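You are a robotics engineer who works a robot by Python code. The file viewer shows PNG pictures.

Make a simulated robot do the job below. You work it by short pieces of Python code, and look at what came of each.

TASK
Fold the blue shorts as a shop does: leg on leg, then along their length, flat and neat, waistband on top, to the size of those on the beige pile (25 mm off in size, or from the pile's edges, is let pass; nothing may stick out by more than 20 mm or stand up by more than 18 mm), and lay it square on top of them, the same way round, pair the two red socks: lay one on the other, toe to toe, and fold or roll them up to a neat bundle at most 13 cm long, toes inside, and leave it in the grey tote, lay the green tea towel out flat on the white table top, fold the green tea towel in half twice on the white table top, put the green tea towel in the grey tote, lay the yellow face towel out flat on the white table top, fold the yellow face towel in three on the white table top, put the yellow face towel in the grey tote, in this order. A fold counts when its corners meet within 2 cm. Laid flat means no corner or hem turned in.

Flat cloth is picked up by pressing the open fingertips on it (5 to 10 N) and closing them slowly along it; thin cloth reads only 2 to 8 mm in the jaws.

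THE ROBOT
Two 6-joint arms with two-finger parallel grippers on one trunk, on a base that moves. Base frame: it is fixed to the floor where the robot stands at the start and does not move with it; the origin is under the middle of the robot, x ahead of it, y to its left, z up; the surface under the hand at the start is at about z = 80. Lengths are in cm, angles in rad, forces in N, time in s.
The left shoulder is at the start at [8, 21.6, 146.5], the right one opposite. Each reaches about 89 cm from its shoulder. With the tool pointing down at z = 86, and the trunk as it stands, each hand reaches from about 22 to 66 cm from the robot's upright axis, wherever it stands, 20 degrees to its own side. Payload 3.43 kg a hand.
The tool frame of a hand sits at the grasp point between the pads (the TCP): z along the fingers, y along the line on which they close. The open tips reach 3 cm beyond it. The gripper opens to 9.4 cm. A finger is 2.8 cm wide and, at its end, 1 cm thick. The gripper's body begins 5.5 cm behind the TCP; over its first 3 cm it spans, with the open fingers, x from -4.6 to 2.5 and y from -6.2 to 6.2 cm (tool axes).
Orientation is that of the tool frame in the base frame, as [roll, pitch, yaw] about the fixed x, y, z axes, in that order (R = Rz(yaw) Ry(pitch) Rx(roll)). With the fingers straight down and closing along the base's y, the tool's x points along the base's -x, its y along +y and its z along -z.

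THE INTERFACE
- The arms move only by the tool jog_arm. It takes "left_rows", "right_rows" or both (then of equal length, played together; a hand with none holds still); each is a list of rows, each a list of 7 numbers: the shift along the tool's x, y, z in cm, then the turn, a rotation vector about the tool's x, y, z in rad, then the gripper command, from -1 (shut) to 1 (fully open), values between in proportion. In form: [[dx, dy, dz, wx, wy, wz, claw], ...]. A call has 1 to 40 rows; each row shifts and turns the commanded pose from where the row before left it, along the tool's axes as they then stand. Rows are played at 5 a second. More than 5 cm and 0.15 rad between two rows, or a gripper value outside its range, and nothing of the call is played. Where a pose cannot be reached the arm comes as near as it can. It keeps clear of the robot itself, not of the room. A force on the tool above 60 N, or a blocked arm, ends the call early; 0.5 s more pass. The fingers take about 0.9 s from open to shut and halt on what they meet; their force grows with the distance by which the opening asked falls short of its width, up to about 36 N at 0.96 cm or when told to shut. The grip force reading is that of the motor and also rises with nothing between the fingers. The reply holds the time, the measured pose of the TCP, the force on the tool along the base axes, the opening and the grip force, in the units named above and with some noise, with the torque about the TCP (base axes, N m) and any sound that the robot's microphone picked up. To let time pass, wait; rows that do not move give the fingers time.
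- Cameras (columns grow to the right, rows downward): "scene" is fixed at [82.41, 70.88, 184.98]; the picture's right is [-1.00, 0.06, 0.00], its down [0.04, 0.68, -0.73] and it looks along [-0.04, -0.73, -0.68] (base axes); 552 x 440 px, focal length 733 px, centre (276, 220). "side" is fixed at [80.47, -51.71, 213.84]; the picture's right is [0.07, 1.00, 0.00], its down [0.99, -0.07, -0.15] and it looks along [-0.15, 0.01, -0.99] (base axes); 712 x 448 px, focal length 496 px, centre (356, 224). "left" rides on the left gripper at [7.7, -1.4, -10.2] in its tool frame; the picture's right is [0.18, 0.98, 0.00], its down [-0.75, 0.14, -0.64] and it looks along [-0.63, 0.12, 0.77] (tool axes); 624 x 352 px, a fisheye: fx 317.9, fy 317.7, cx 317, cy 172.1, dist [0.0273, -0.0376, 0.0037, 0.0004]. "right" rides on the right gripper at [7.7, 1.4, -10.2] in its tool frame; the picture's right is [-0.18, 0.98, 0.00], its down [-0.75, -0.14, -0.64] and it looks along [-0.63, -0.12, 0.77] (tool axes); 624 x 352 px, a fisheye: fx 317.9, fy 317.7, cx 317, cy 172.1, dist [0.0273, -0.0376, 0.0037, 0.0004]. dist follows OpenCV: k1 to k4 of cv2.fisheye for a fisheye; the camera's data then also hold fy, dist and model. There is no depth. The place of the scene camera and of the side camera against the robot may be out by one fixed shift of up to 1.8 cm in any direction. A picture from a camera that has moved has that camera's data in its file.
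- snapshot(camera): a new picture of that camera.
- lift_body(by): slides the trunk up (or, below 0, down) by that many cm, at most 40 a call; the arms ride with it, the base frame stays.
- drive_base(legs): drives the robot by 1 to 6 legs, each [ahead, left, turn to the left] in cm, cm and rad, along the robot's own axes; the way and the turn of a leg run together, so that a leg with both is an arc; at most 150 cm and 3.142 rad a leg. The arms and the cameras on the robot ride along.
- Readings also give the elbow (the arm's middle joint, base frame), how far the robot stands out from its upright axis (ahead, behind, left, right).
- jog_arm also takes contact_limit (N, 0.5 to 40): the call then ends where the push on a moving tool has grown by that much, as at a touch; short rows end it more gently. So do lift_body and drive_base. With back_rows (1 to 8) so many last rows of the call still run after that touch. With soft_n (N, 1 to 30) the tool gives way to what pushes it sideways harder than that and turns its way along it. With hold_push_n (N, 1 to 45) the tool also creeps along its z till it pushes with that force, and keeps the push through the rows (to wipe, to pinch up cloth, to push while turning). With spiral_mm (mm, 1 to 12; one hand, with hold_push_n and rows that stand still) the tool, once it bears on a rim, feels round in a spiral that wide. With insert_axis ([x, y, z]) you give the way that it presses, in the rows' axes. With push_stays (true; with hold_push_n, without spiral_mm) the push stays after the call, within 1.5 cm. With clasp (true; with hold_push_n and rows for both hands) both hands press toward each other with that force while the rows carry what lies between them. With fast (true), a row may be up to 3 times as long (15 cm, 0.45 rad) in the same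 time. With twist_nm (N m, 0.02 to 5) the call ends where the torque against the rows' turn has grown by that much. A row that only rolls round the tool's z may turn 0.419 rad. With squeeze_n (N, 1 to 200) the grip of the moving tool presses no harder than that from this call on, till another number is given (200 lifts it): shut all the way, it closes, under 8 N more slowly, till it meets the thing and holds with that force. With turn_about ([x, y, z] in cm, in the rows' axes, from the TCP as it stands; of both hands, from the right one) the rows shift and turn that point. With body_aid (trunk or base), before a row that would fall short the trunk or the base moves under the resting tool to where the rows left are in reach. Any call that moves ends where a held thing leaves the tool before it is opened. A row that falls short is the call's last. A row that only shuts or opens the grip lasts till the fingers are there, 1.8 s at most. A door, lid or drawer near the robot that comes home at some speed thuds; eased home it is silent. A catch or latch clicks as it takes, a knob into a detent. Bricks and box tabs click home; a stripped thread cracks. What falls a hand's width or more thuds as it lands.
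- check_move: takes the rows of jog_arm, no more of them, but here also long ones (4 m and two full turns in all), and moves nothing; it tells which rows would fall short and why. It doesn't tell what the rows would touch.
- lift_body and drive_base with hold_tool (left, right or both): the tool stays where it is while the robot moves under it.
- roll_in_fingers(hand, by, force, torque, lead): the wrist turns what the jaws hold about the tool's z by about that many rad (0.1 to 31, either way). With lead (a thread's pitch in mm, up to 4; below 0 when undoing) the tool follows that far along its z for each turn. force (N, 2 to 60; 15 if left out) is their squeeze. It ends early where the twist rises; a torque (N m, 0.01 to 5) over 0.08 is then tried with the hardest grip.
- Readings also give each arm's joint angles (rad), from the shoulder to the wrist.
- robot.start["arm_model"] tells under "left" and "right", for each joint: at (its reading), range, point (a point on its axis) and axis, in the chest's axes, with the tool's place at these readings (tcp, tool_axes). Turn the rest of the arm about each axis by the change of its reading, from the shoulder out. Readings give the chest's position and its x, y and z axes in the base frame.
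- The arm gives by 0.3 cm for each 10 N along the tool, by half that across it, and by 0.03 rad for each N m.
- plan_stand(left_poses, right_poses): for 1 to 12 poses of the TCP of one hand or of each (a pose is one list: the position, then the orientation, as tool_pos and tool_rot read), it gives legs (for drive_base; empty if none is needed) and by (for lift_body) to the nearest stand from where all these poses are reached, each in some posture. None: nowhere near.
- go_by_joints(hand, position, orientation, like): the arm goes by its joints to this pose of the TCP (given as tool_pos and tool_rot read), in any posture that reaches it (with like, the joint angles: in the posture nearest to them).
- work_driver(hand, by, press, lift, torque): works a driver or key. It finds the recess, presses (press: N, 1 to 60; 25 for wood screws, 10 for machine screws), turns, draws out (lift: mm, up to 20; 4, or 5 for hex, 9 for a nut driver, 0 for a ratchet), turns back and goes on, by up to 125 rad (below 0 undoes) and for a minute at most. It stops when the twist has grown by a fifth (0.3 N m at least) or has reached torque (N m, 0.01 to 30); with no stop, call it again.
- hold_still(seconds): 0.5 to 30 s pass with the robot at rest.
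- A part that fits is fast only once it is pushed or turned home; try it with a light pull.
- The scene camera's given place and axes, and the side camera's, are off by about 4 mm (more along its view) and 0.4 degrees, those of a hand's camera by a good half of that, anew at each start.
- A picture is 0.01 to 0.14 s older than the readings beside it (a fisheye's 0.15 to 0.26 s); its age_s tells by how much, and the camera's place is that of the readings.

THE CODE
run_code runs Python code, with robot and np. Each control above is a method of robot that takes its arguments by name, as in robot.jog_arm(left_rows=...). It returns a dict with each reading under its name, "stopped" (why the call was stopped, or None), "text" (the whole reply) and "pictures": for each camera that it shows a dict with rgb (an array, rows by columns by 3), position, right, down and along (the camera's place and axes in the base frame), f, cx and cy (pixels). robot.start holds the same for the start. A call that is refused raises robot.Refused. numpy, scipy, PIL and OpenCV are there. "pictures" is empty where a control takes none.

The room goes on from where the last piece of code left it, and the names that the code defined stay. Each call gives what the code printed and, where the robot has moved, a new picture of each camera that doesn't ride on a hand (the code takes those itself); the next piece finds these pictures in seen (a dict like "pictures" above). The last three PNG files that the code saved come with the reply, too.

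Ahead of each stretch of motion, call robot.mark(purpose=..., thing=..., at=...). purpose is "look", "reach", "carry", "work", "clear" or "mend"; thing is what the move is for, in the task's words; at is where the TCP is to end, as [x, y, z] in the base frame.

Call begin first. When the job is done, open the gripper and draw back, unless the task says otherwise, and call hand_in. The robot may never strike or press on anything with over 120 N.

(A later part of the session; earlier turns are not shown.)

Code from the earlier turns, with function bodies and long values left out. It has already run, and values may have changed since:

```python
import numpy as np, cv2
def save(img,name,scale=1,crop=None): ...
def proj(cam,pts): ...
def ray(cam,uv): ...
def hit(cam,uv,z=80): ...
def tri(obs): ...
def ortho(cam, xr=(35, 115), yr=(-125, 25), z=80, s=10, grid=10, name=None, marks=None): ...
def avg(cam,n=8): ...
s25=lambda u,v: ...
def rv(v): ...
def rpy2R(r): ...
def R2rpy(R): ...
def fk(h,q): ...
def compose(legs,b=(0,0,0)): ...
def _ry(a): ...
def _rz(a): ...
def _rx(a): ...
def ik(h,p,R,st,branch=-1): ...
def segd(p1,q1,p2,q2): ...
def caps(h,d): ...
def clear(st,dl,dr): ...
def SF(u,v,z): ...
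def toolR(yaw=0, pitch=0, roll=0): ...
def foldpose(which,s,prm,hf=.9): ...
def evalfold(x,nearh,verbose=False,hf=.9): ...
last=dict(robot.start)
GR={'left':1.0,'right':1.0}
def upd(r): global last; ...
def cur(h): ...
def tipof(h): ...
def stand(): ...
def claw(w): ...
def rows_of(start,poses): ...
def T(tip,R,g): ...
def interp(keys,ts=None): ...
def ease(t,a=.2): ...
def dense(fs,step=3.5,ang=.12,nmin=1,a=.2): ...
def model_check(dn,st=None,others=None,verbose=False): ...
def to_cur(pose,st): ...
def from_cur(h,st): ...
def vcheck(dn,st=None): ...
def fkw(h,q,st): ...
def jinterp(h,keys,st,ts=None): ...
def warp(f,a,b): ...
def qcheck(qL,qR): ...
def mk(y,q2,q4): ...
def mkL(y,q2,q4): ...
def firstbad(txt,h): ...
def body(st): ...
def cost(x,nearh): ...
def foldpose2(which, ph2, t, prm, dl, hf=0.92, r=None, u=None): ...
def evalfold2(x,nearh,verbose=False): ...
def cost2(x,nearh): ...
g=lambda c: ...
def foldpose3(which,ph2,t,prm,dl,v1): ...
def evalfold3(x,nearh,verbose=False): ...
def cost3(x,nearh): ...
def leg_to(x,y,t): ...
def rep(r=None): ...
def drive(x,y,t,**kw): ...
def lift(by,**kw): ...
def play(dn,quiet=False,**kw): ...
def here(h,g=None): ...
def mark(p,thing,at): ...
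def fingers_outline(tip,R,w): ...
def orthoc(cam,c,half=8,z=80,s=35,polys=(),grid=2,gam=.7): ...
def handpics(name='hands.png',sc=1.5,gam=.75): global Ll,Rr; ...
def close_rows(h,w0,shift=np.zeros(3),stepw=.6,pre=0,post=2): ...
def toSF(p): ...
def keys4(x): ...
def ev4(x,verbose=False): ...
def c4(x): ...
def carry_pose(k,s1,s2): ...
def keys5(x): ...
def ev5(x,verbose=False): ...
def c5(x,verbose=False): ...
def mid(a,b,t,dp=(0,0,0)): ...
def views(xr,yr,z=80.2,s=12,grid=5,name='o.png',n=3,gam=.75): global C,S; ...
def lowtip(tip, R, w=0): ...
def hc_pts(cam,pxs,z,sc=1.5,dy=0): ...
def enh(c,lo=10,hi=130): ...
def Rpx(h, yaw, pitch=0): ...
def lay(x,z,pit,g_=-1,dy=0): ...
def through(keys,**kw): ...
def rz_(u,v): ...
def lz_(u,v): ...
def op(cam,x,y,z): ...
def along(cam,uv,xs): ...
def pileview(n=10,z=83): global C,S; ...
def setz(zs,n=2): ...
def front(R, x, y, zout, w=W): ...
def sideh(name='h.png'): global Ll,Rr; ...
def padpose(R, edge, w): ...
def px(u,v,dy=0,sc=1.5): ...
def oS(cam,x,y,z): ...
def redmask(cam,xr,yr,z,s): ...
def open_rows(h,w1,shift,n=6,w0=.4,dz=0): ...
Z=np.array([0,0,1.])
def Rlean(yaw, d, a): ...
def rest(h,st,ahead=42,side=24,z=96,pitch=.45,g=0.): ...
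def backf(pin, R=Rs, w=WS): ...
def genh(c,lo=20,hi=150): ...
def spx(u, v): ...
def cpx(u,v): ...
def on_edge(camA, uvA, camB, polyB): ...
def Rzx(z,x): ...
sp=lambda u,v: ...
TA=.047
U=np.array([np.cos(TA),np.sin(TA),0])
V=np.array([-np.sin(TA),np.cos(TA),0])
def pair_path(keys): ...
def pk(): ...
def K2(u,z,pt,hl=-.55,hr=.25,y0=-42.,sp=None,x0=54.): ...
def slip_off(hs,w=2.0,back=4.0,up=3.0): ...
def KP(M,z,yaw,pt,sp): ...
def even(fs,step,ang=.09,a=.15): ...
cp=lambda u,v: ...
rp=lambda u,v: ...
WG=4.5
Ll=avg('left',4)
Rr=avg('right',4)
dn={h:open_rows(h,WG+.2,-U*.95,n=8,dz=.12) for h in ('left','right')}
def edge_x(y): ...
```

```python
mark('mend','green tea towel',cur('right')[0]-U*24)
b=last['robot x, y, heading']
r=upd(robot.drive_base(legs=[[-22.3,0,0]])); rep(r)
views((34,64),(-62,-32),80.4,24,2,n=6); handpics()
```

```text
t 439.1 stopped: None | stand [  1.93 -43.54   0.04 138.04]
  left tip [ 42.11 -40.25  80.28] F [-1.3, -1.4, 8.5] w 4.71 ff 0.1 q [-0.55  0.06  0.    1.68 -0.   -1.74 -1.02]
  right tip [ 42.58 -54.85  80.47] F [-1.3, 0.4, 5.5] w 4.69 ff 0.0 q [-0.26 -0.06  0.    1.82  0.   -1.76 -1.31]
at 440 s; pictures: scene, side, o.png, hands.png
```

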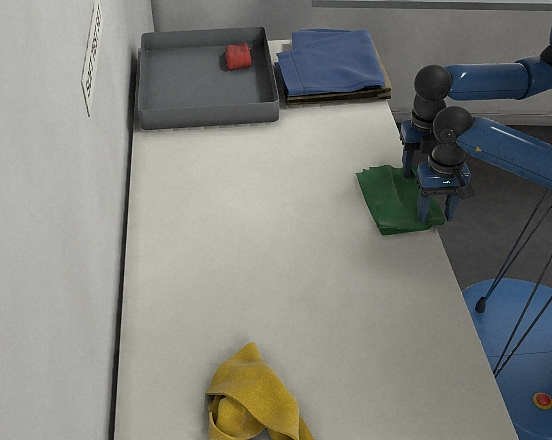

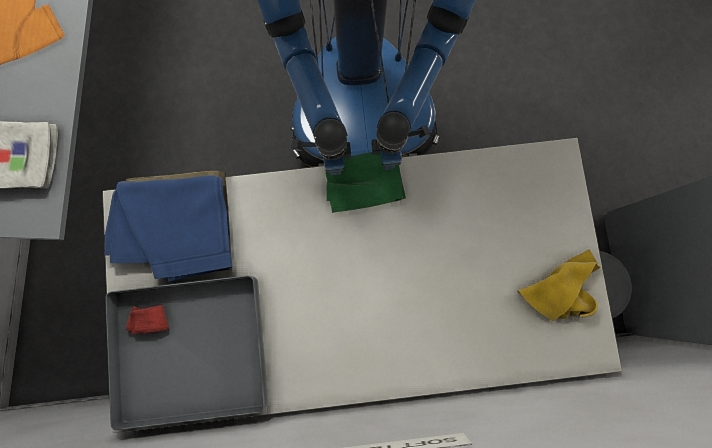

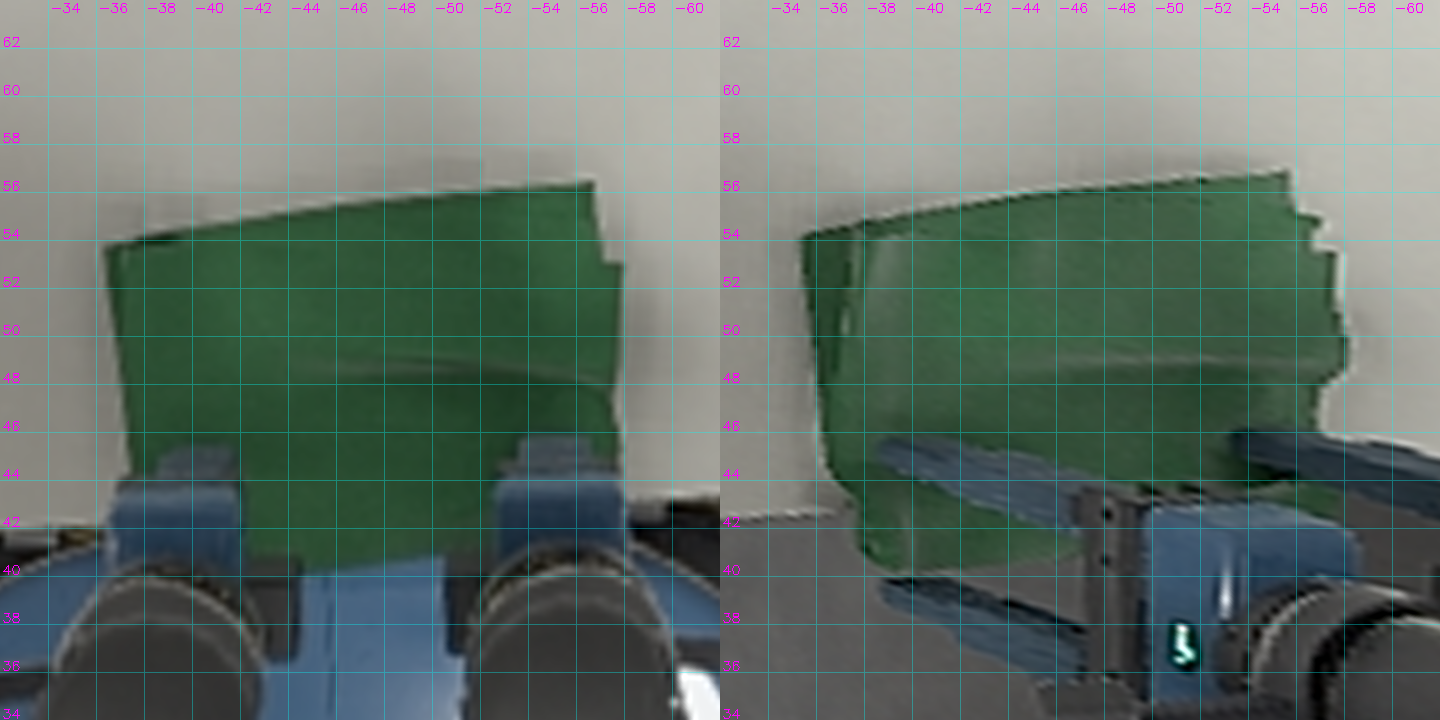

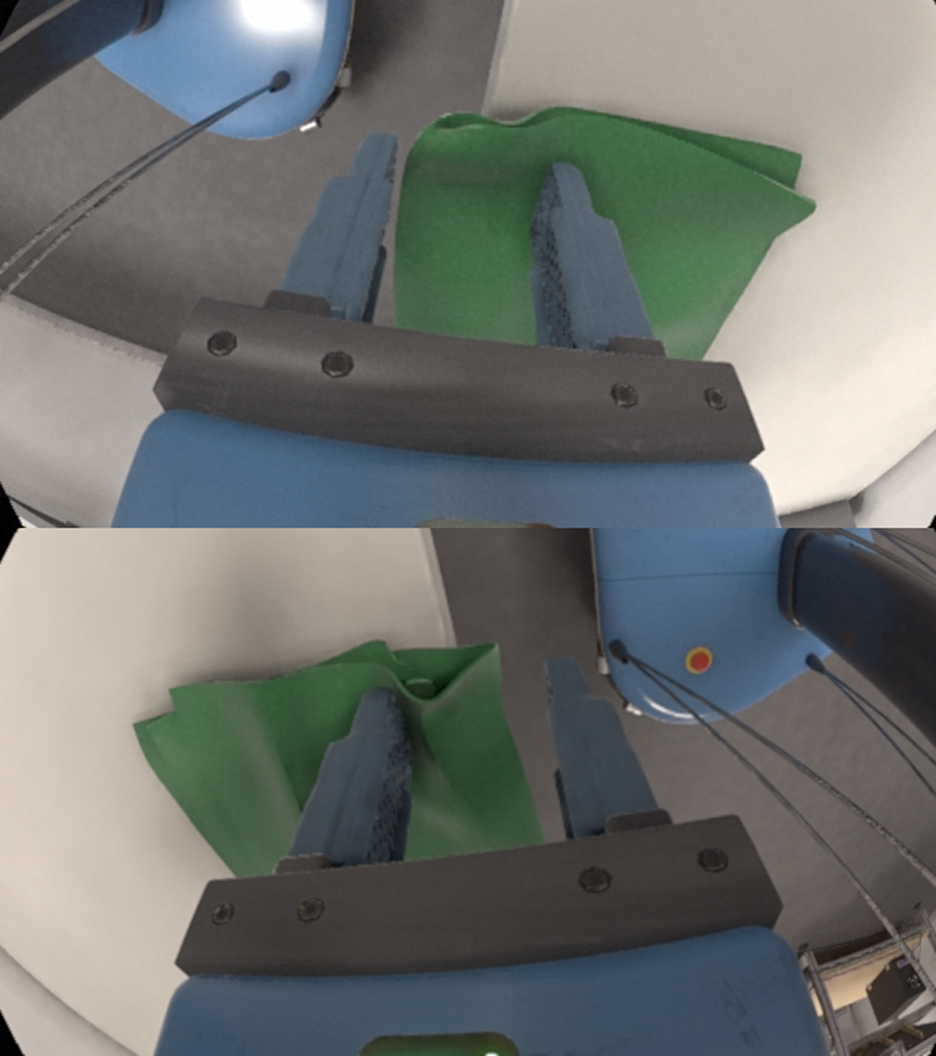

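```python
sh={'left':-.5,'right':-1.2}
play({h:[(cur(h)[0]+U*sh[h]*s,cur(h)[1],GR[h]) for s in (.3,.7,1,1)] for h in sh},quiet=True)
def upf(pu,R,w,g_=None):
    # pose with the upper (far) finger's pad edge at pu
    n=R[:,1]*np.sign(R[:,1]@(U+Z)); return T(np.asarray(pu,float)-n*w/2,R,claw(w) if g_ is None else g_)
def Rtab(h,pt): # hands toed in, pitched about the line between them
    return rv(-V*(pt-1.15))@Rpx(h,TA+(-.3 if h=='left' else .15),1.15)
NO={'left':np.array([39.4,-40.6,0]),'right':np.array([40.45,-54.8,0])}; DEP={'left':2.0,'right':1.75}
fs={}
for h in NO:
    pu0=tipof(h)+U*2.35; e=NO[h]+U*DEP[h]
    k=[here(h),upf(pu0+Z*1.2+U*.3,cur(h)[1],5.2),upf((pu0*[1,1,0]+e)/2+Z*83.3,mid(here(h),(0*Z,Rtab(h,1.15),0),.4)[1],5.5),upf(e+Z*82.9,Rtab(h,1.15),5.0)]
    fs[h]=interp(k)
dn=dense(fs,1.5,.11); print(len(dn['left']),model_check(dn)); tx=vcheck(dn); print(tx[:300])
if 'short' not in tx:
    mark('reach','green tea towel',dn['right'][-1][0]); play(dn); handpics(); views((34,64),(-62,-32),80.4,24,2,n=6)
```

```text
14 ((np.float64(0.04), 'left', 13, array([-0.93, -0.44,  0.  ,  1.69, -1.29, -0.6 , -0.05]), np.float64(-17.6)), (np.float64(5.6), 'Lwr-Rwr', 0))
every row is in reach
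t 444.9 stopped: None | stand [  1.78 -43.57   0.04 138.02]
  left tip [ 40.36 -40.27  80.55] F [0.5, -2.5, 1.3] w 4.95 ff 0.0 q [-0.93 -0.44  0.    1.69 -1.29 -0.6  -0.04]
  right tip [ 41.26 -54.9   80.62] F [-0.6, -0.7, 1.6] w 4.91 ff 0.1 q [-0.5  -0.58  0.    1.76 -1.4  -0.32 -0.03]
  >> left joints allow a turn about the tool's z of [2.967, -2.967]
  >> right joints allow a turn about the tool's z of [2.967, -2.967]
  err {'left': array([-0.05, -0.02, -0.07]), 'right': array([ 0.06,  0.02, -0.  ])}
at 445 s; pictures: scene, side, hands.png, o.png
```

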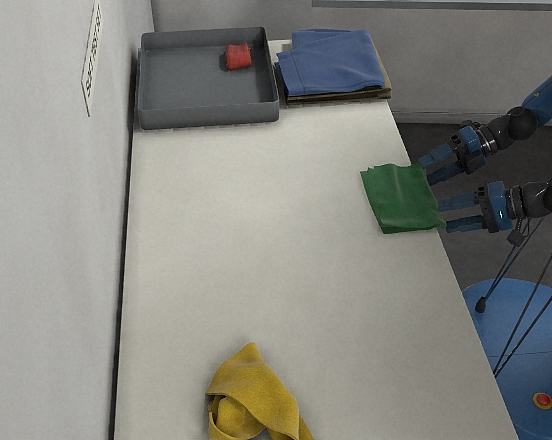

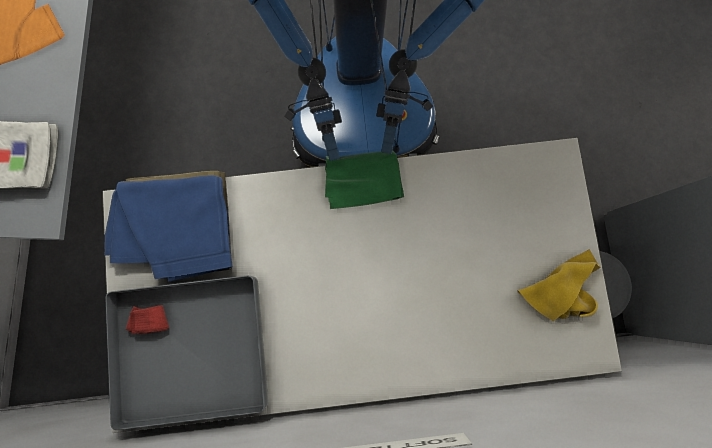

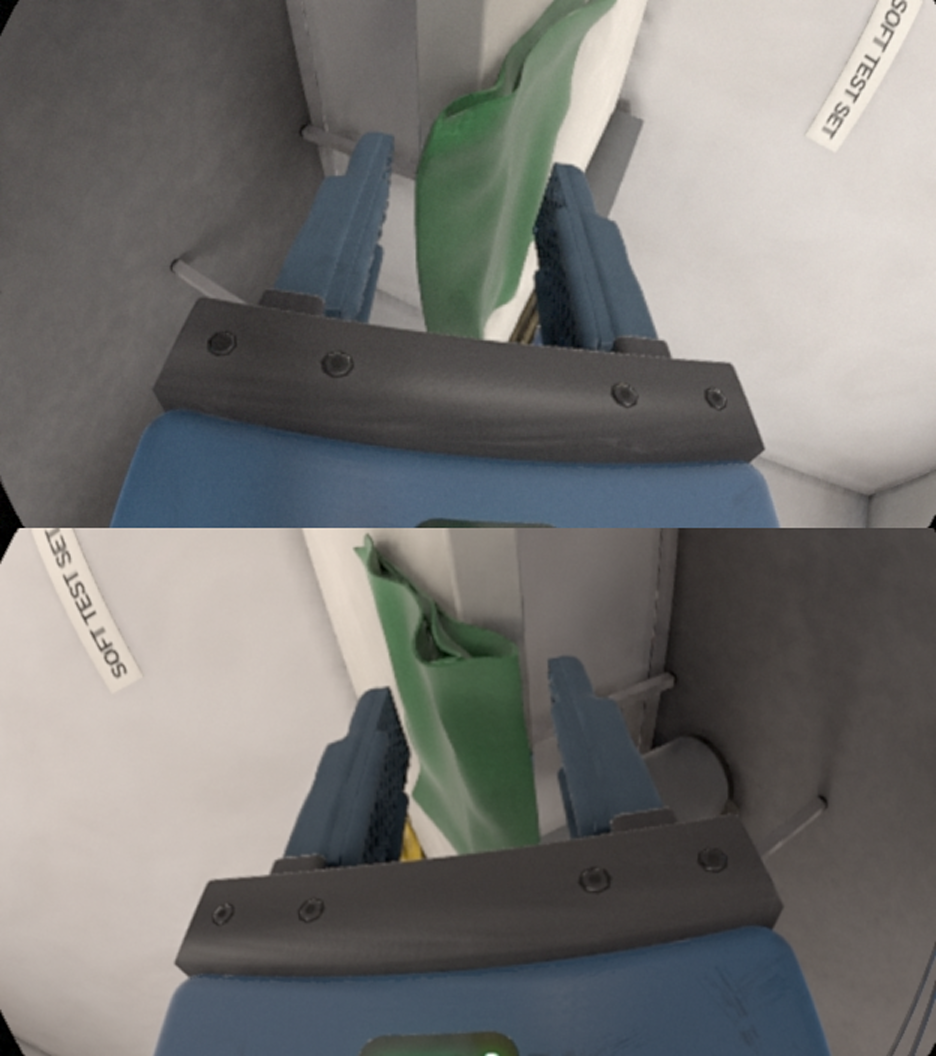

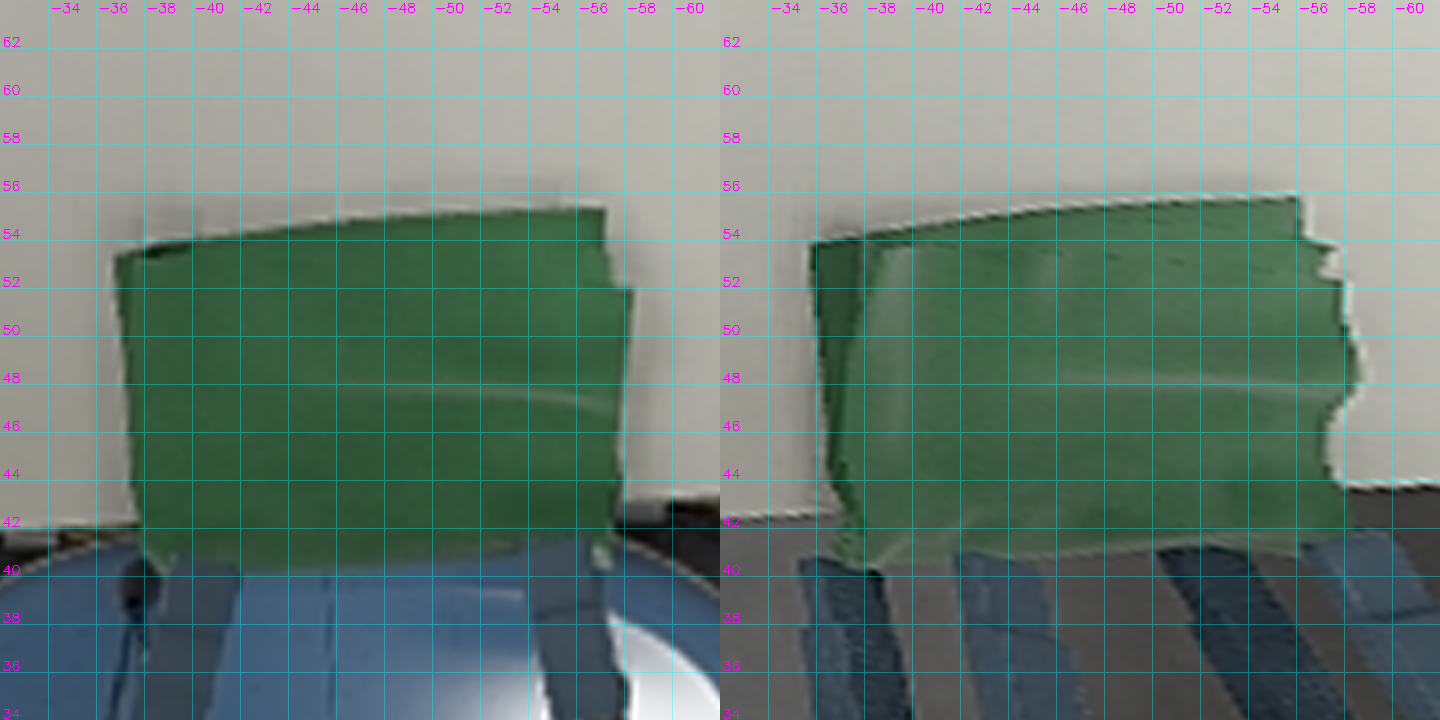

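```python
import inspect
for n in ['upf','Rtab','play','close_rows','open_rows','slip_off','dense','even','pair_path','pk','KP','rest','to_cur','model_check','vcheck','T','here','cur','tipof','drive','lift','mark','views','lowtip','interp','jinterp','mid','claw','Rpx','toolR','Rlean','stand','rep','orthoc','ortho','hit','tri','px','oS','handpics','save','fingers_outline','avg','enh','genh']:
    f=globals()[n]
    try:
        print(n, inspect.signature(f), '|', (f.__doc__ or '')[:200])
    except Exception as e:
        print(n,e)
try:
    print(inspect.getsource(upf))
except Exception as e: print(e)
handpics()
print(last.keys())
print(last['text'] if 'text' in last else '')
```

```text
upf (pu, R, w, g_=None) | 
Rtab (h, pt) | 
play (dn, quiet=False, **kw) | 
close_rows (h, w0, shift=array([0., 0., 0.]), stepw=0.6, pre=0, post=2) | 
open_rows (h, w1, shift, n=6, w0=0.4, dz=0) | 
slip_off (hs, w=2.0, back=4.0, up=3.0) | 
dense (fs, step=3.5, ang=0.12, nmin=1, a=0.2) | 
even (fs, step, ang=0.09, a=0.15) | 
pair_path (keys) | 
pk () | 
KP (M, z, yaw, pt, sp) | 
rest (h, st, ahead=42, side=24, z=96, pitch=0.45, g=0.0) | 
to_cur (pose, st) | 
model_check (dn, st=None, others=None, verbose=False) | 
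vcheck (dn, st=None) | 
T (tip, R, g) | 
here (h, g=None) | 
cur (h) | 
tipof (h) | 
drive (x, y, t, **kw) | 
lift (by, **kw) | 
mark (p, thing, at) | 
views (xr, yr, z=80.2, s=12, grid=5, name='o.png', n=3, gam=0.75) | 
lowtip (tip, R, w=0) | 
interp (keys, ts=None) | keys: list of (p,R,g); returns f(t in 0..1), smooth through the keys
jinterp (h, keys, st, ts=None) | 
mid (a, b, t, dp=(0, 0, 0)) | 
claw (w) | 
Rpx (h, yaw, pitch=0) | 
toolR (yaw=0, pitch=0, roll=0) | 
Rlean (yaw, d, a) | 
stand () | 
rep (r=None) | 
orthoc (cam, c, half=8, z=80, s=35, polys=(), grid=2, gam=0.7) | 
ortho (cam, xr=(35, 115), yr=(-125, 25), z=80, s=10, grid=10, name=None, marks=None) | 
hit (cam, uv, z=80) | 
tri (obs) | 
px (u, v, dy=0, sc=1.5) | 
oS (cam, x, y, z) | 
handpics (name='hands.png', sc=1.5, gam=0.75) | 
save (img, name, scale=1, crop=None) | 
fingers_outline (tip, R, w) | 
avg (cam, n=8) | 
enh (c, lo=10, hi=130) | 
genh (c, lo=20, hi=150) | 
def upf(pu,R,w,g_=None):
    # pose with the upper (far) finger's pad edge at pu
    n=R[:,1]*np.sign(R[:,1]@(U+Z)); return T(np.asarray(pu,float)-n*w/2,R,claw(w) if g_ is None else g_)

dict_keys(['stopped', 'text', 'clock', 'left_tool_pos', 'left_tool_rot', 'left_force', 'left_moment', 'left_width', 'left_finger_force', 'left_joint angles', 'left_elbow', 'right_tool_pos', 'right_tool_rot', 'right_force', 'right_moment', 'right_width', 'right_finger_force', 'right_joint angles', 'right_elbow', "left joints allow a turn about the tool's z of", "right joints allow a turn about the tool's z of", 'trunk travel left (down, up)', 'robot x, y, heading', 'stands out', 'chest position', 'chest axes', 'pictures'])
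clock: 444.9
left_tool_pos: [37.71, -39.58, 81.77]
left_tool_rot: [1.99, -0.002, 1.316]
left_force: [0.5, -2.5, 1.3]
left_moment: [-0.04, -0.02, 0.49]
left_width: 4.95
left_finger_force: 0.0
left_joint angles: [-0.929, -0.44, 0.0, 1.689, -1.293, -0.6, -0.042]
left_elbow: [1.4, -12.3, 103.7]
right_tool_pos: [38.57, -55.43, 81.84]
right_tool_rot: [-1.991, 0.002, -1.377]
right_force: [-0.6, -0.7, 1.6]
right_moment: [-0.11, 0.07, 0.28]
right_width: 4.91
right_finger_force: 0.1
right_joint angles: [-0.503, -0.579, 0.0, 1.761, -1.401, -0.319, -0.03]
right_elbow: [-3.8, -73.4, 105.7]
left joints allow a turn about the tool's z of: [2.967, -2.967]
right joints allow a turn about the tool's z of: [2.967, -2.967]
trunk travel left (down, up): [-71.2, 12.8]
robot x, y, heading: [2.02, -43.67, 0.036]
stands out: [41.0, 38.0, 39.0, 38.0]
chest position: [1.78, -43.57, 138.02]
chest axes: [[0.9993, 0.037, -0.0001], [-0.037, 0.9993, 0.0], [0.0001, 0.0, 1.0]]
at 445 s; pictures: hands.png
```

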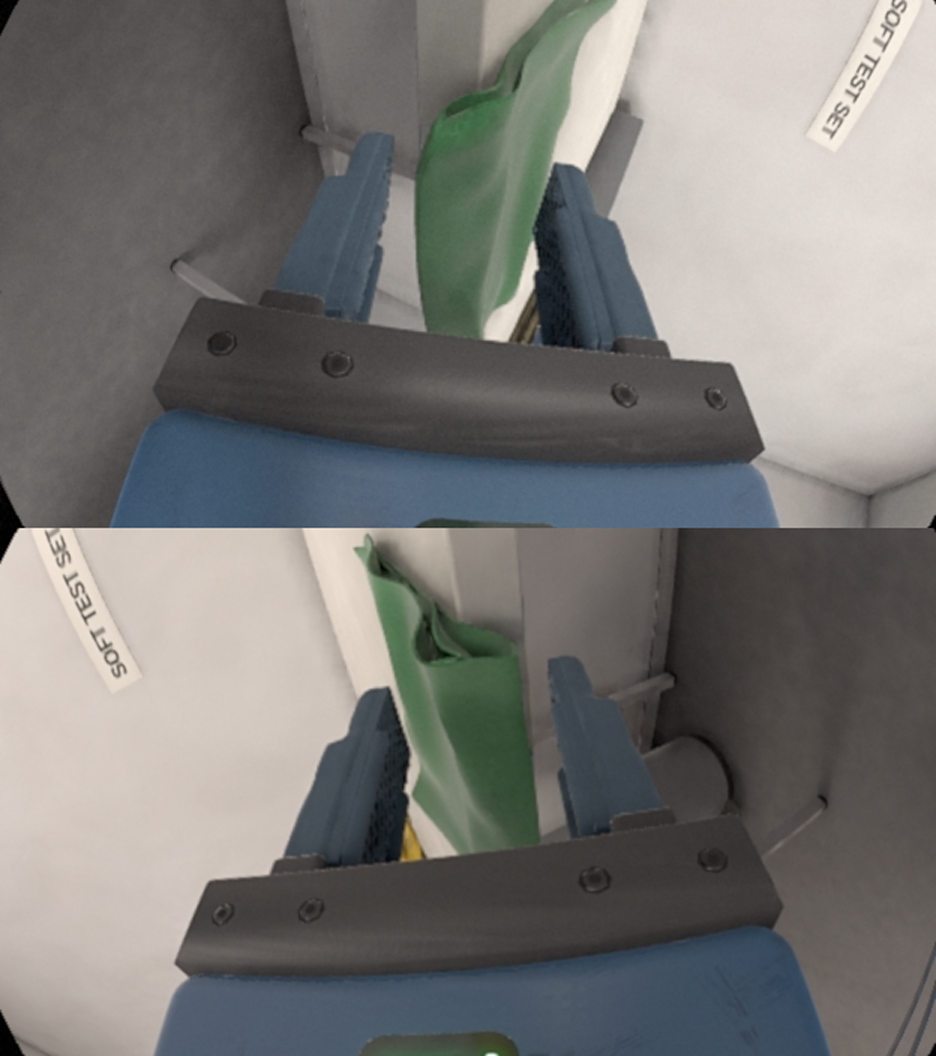

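```python
views((30,70),(-70,-25),80.2,18,5)
print(NO,DEP,GR)
```

```text
{'left': array([ 39.4, -40.6,   0. ]), 'right': array([ 40.45, -54.8 ,   0.  ])} {'left': 2.0, 'right': 1.75} {'left': 0.06382978723404253, 'right': 0.06382978723404253}
at 445 s; pictures: o.png
```

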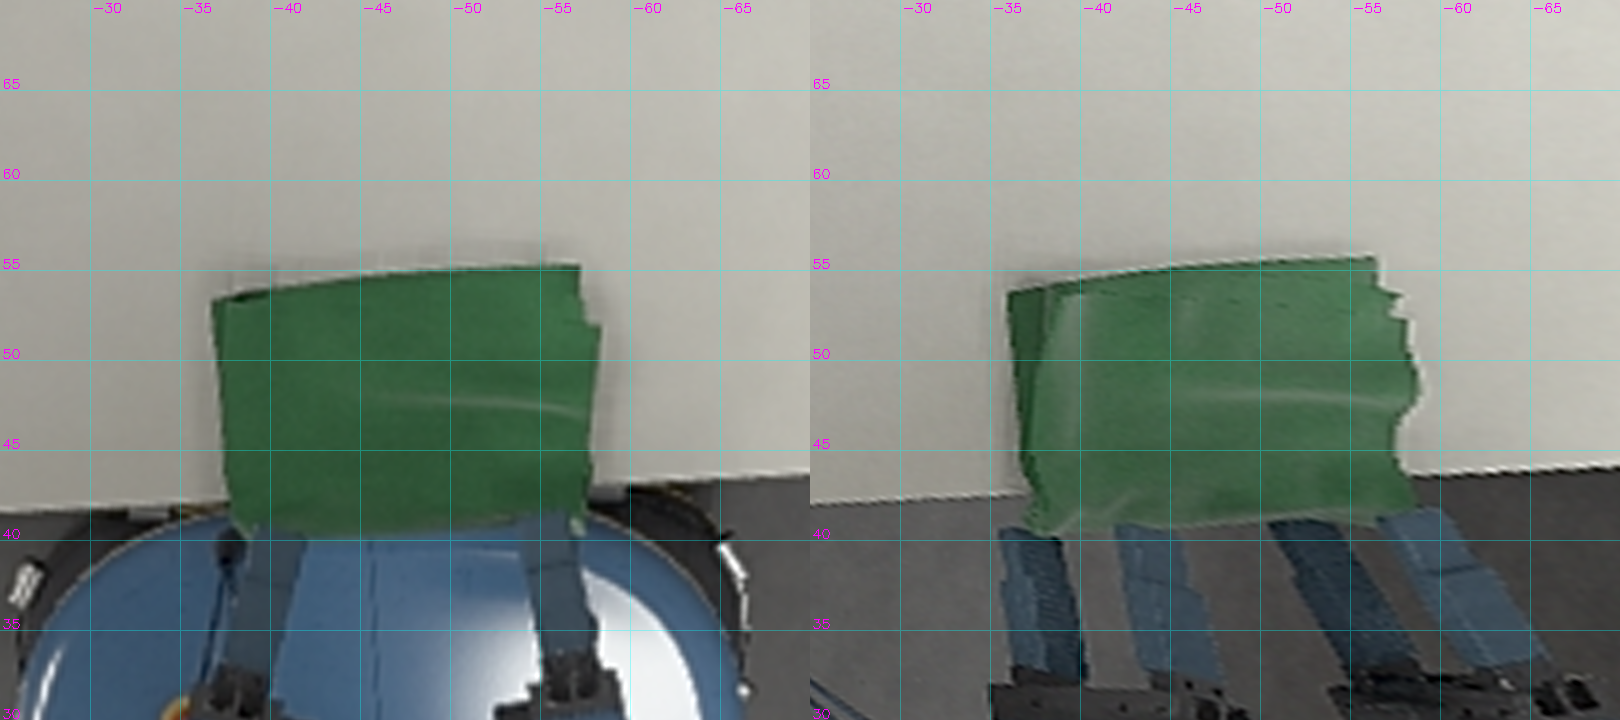

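```python
RT={h:Rtab(h,1.15) for h in ('left','right')}
PU={}
for h in RT:
    n=RT[h][:,1]*np.sign(RT[h][:,1]@(U+Z)); PU[h]=tipof(h)+n*4.95/2; print(h,PU[h].round(2),n.round(2),RT[h][:,0].round(2))
PF={'left':np.array([41.8,PU['left'][1],80.8]),'right':np.array([42.6,PU['right'][1],80.8])}
dn={}
for h in RT:
    R=RT[h]; o=[upf(PU[h]*.5+(PF[h]+Z*.35)*.5,R,4.95),upf(PF[h]+Z*.35,R,4.95)]
    for w,dz in ((4.3,.3),(3.6,.3),(2.9,.25),(2.3,.2),(1.7,.1),(1.2,.0)):
        o.append(upf(PF[h]+Z*dz,R,w+.2,claw(w)))
    o+= [upf(PF[h],R,.8,-1.),upf(PF[h],R,.5,-1.),upf(PF[h],R,.5,-1.)]
    dn[h]=o
    tip=o[-1][0]+3*R[:,2]; n=R[:,1]*np.sign(R[:,1]@(U+Z))
    for a in (-1.4,1.4):
        c=tip-n*.25+a*R[:,0]; print(h,c.round(2),round(edge_x(c[1])-c[0],2))
print(model_check(dn)); print(vcheck(dn))
```

```text
left [ 41.34 -40.52  82.81] [ 0.4  -0.1   0.91] [ 0.25  0.97 -0.  ]
right [ 42.25 -54.7   82.88] [0.4  0.08 0.91] [ 0.2  -0.98 -0.  ]
left [ 41.25 -41.83  80.34] 1.12
left [ 41.95 -39.11  80.34] 0.29
right [ 42.13 -53.37  80.34] 0.78
right [ 42.67 -56.12  80.34] 0.36
((np.float64(0.05), 'left', 0, array([-0.92, -0.43,  0.  ,  1.65, -1.32, -0.59, -0.01]), np.float64(-16.7)), (np.float64(7.3), 'Lfa-col', 0))
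every row is in reach
at 445 s; pictures: scene, side
```

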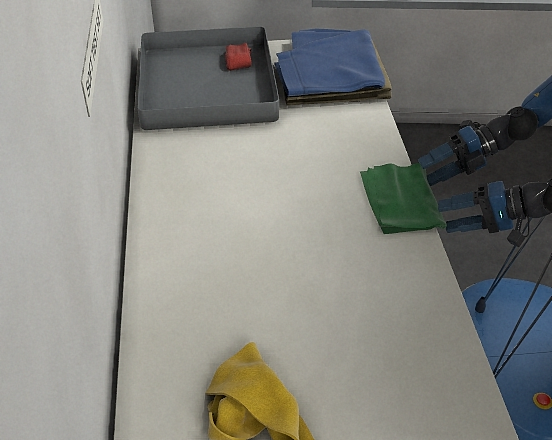

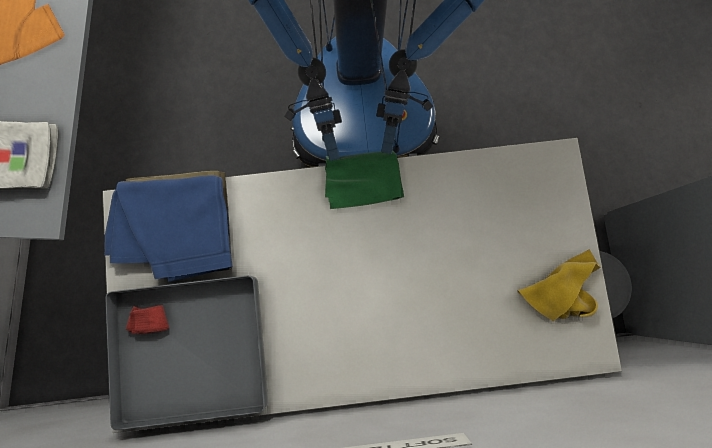

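```python
mark('reach','green tea towel',dn['left'][-1][0])
r=play(dn)
handpics(); views((30,70),(-70,-25),80.2,18,5)
```

```text
t 447.6 stopped: None | stand [  1.65 -43.59   0.04 138.02]
  left tip [ 41.61 -40.52  80.68] F [-1.1, -1.8, 1.3] w 0.44 ff 35.7 q [-0.88 -0.42  0.    1.68 -1.26 -0.55 -0.1 ]
  right tip [ 42.19 -54.79  80.51] F [-4.5, -2.4, 1.9] w 0.73 ff 19.3 q [-0.47 -0.56  0.    1.75 -1.36 -0.29 -0.08]
  >> left joints allow a turn about the tool's z of [2.793, -2.967]
  >> right joints allow a turn about the tool's z of [3.142, -2.967]
  err {'left': array([-0.09, -0.01,  0.11]), 'right': array([-0.31, -0.06, -0.07])}
at 448 s; pictures: scene, side, hands.png, o.png
```

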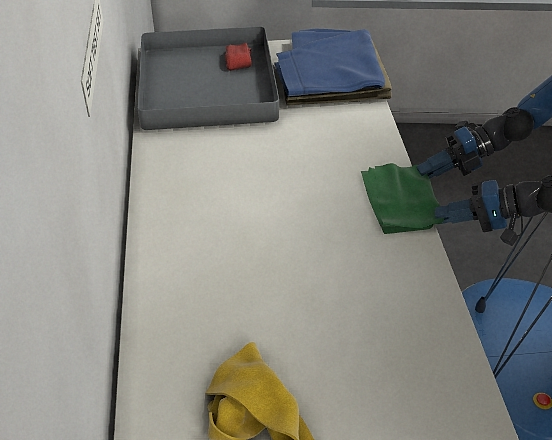

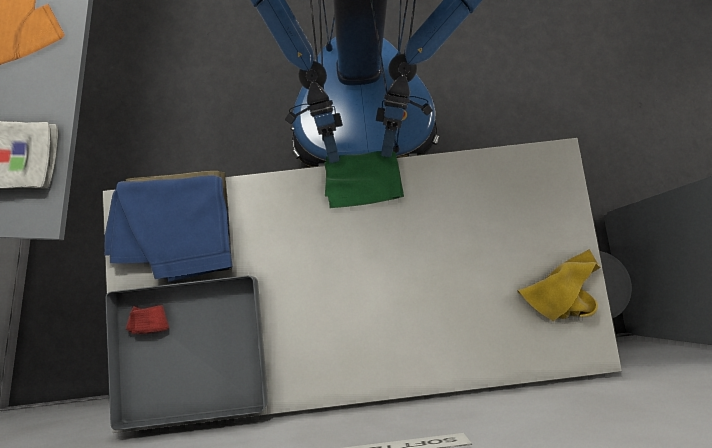

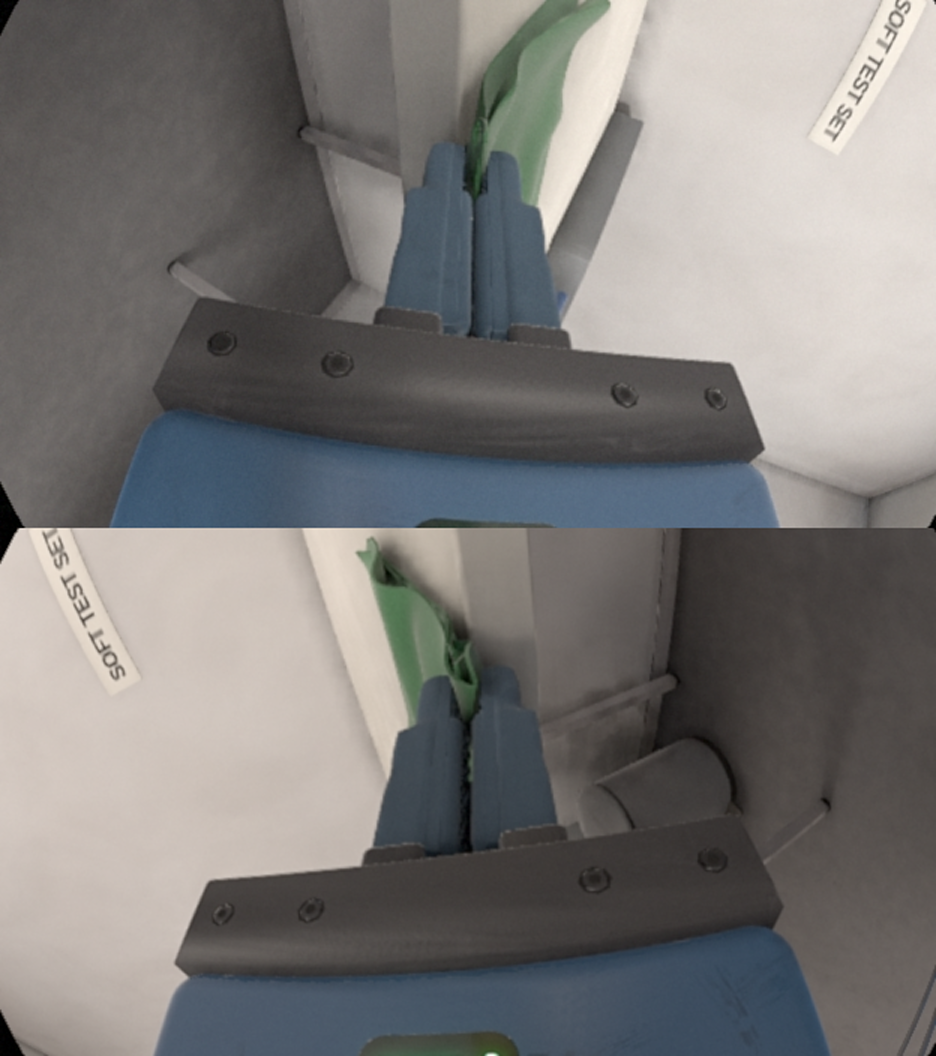

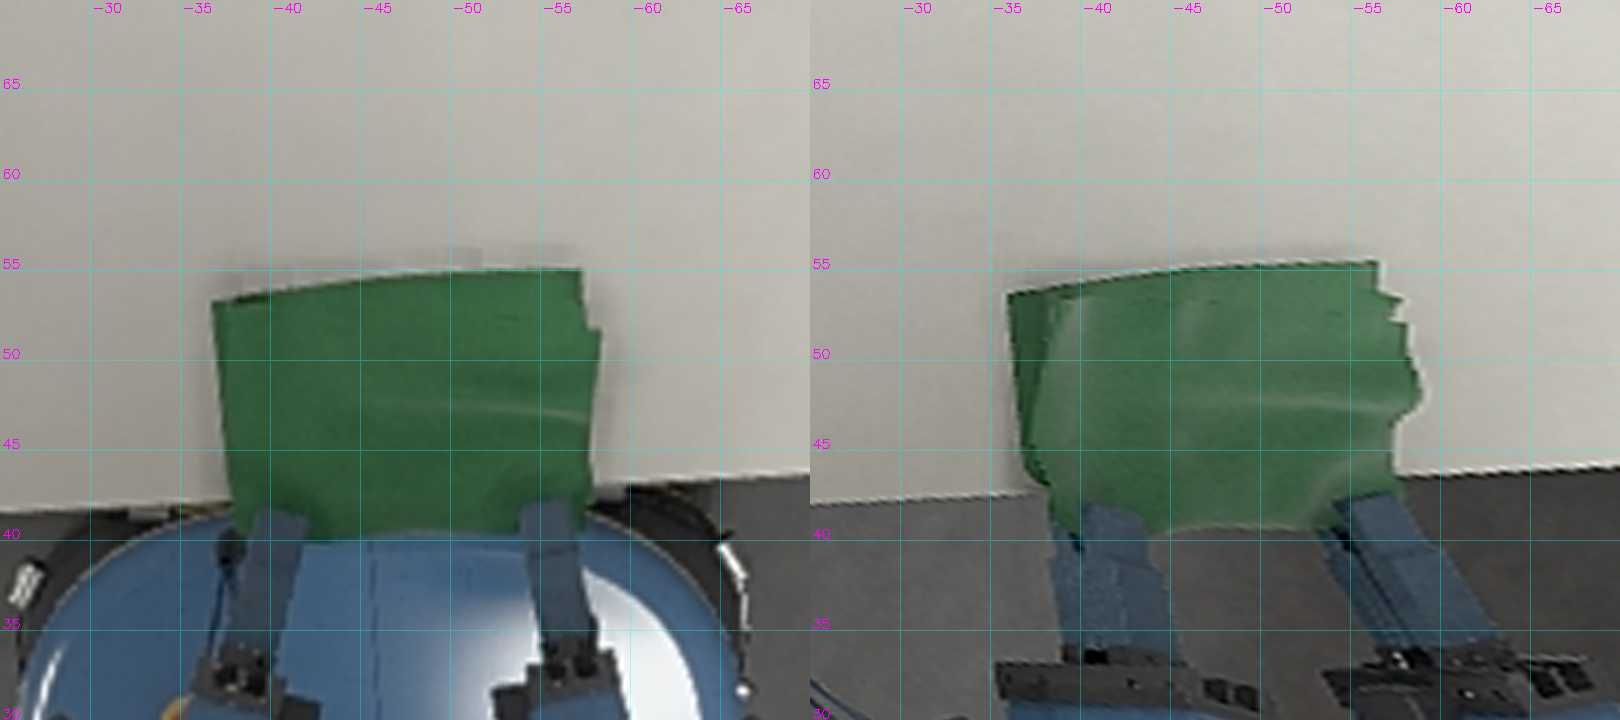

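```python
views((68,112),(-122,-70),80.4,15,5,name='o.png')
views((68,112),(-122,-70),86,15,5,name='o2.png')
```

```text
at 448 s; pictures: o.png, o2.png
```

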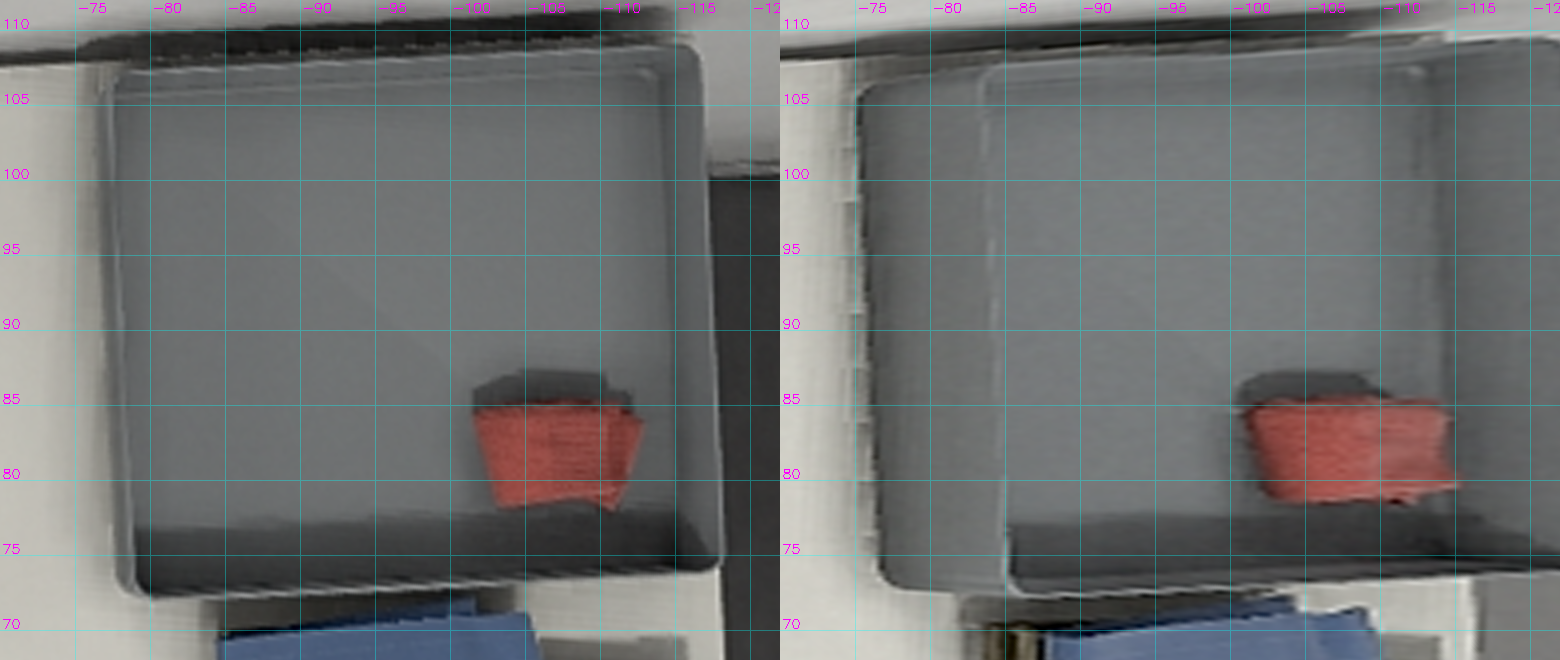

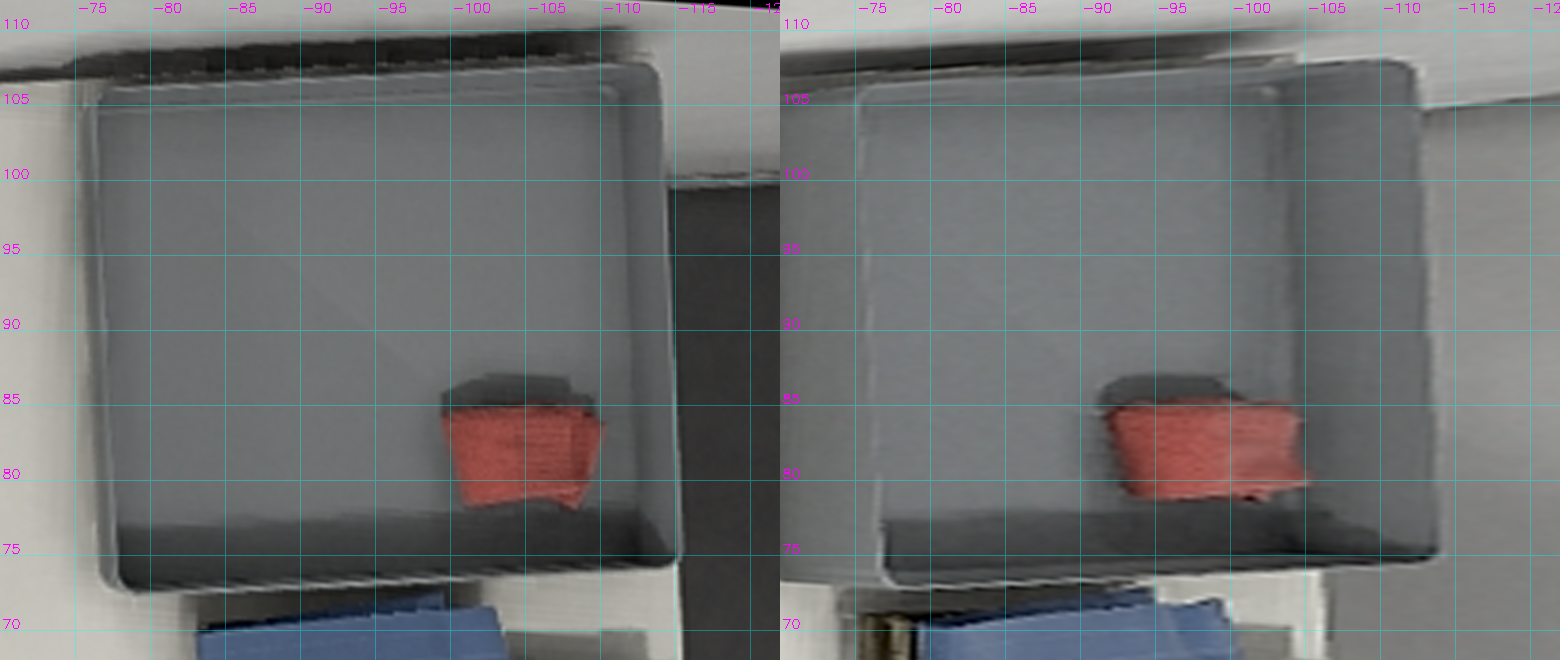

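```python
dLR=tipof('left')-tipof('right'); SPN=np.linalg.norm(dLR[:2]); print(SPN,np.arctan2(-dLR[0],dLR[1]))
def KT(M,z,yaw,pt,sp):
    v=np.array([-np.sin(yaw),np.cos(yaw),0]); m=np.array([M[0],M[1],z]); B=_rz(yaw-TA)
    return (m+v*sp/2,B@Rtab('left',pt),m-v*sp/2,B@Rtab('right',pt))
S2=np.array([26,-91,-0.1,138.])
M0=(tipof('left')+tipof('right'))/2
keys=[pk(),KT((M0[0]+.2,M0[1]),84,TA,1.1,SPN),KT((M0[0]+3.5,M0[1]-.3),91,TA,.98,SPN+.1),KT((M0[0]+8,M0[1]-.8),98,TA+.05,.85,SPN+.2),KT((M0[0]+12,M0[1]-1.2),103,TA+.1,.8,SPN+.2)]
dn=even(pair_path(keys),2.4)
print(len(dn['left']),model_check(dn)); print(vcheck(dn))
YC=lambda x:-102+ (x-96)*np.tan(TA)
lay=[KT((x,YC(x)),z,TA,pt,SPN+.2) for x,z,pt in ((104,98,.8),(104.2,94.5,.8),(103,92.6,.78),(100.3,90.3,.72),(96.5,86.5,.6),(93,83.2,.5),(90.5,81.5,.45))]
d2=even(pair_path(lay),1.6); print(model_check(d2,S2)); print(vcheck(d2,S2))
```

```text
14.283975458987017 0.04070087333163749
14 ((np.float64(0.1), 'left', 0, array([-0.87, -0.42,  0.  ,  1.71, -1.2 , -0.56, -0.16]), np.float64(-18.0)), (np.float64(7.8), 'Lfa-col', 0))
every row is in reach
((np.float64(0.56), 'right', 3, array([-0.11,  0.62,  0.  ,  1.04,  0.21, -0.89, -1.8 ]), np.float64(-5.6)), (np.float64(9.5), 'Lgb-Rgb', 15))
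every row is in reach
at 448 s; pictures: scene, side
```

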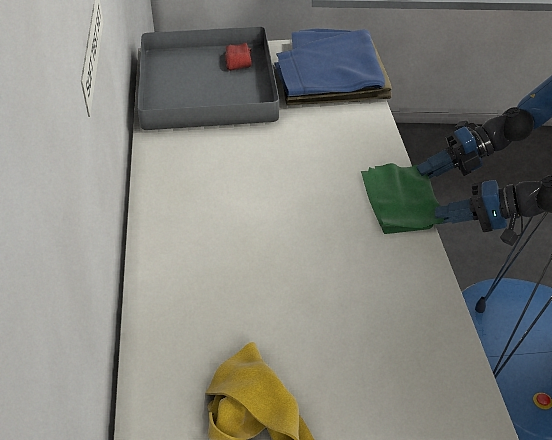

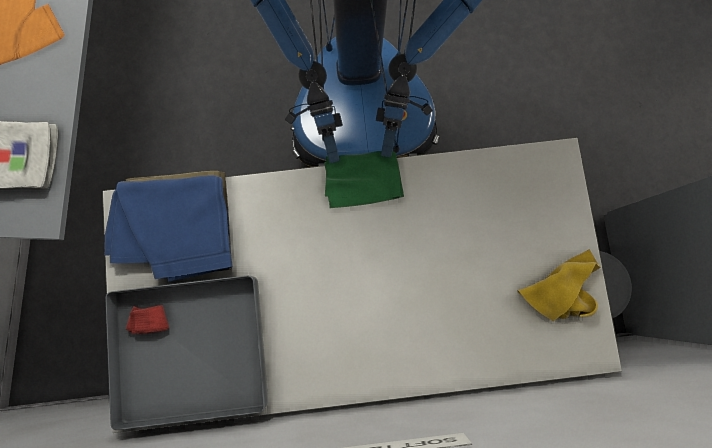

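```python
mark('carry','green tea towel',dn['left'][-1][0])
r=play(dn)
handpics()
C=avg('scene',4); u,v=proj(C,(tipof('left')+tipof('right'))/2-Z*6); print(u,v)
save(enh(C,10,200)['rgb'] if isinstance(enh(C,10,200),dict) else enh(C,10,200),'c.png',6,(int(u-70),int(v-60),int(u+70),int(v+60)))
```

```text
t 450.9 stopped: None | stand [  1.78 -43.58   0.04 138.02]
  left tip [ 53.03 -41.49 102.94] F [-1.2, 0.0, -0.7] w 0.4 ff 36.1 q [-0.56  0.02  0.    2.23 -0.21 -1.46 -1.2 ]
  right tip [ 55.23 -55.85 103.  ] F [-0.4, -0.2, -0.1] w 0.64 ff 16.1 q [-0.08 -0.04  0.    2.31  0.16 -1.48 -1.68]
  >> left joints allow a turn about the tool's z of [1.745, -4.189]
  >> right joints allow a turn about the tool's z of [4.538, -1.222]
  err {'left': array([ 0.2 ,  0.21, -0.06]), 'right': array([0.28, 0.15, 0.01])}
379.2205218015631 130.69019760265542
at 452 s; pictures: scene, side, hands.png, c.png
```

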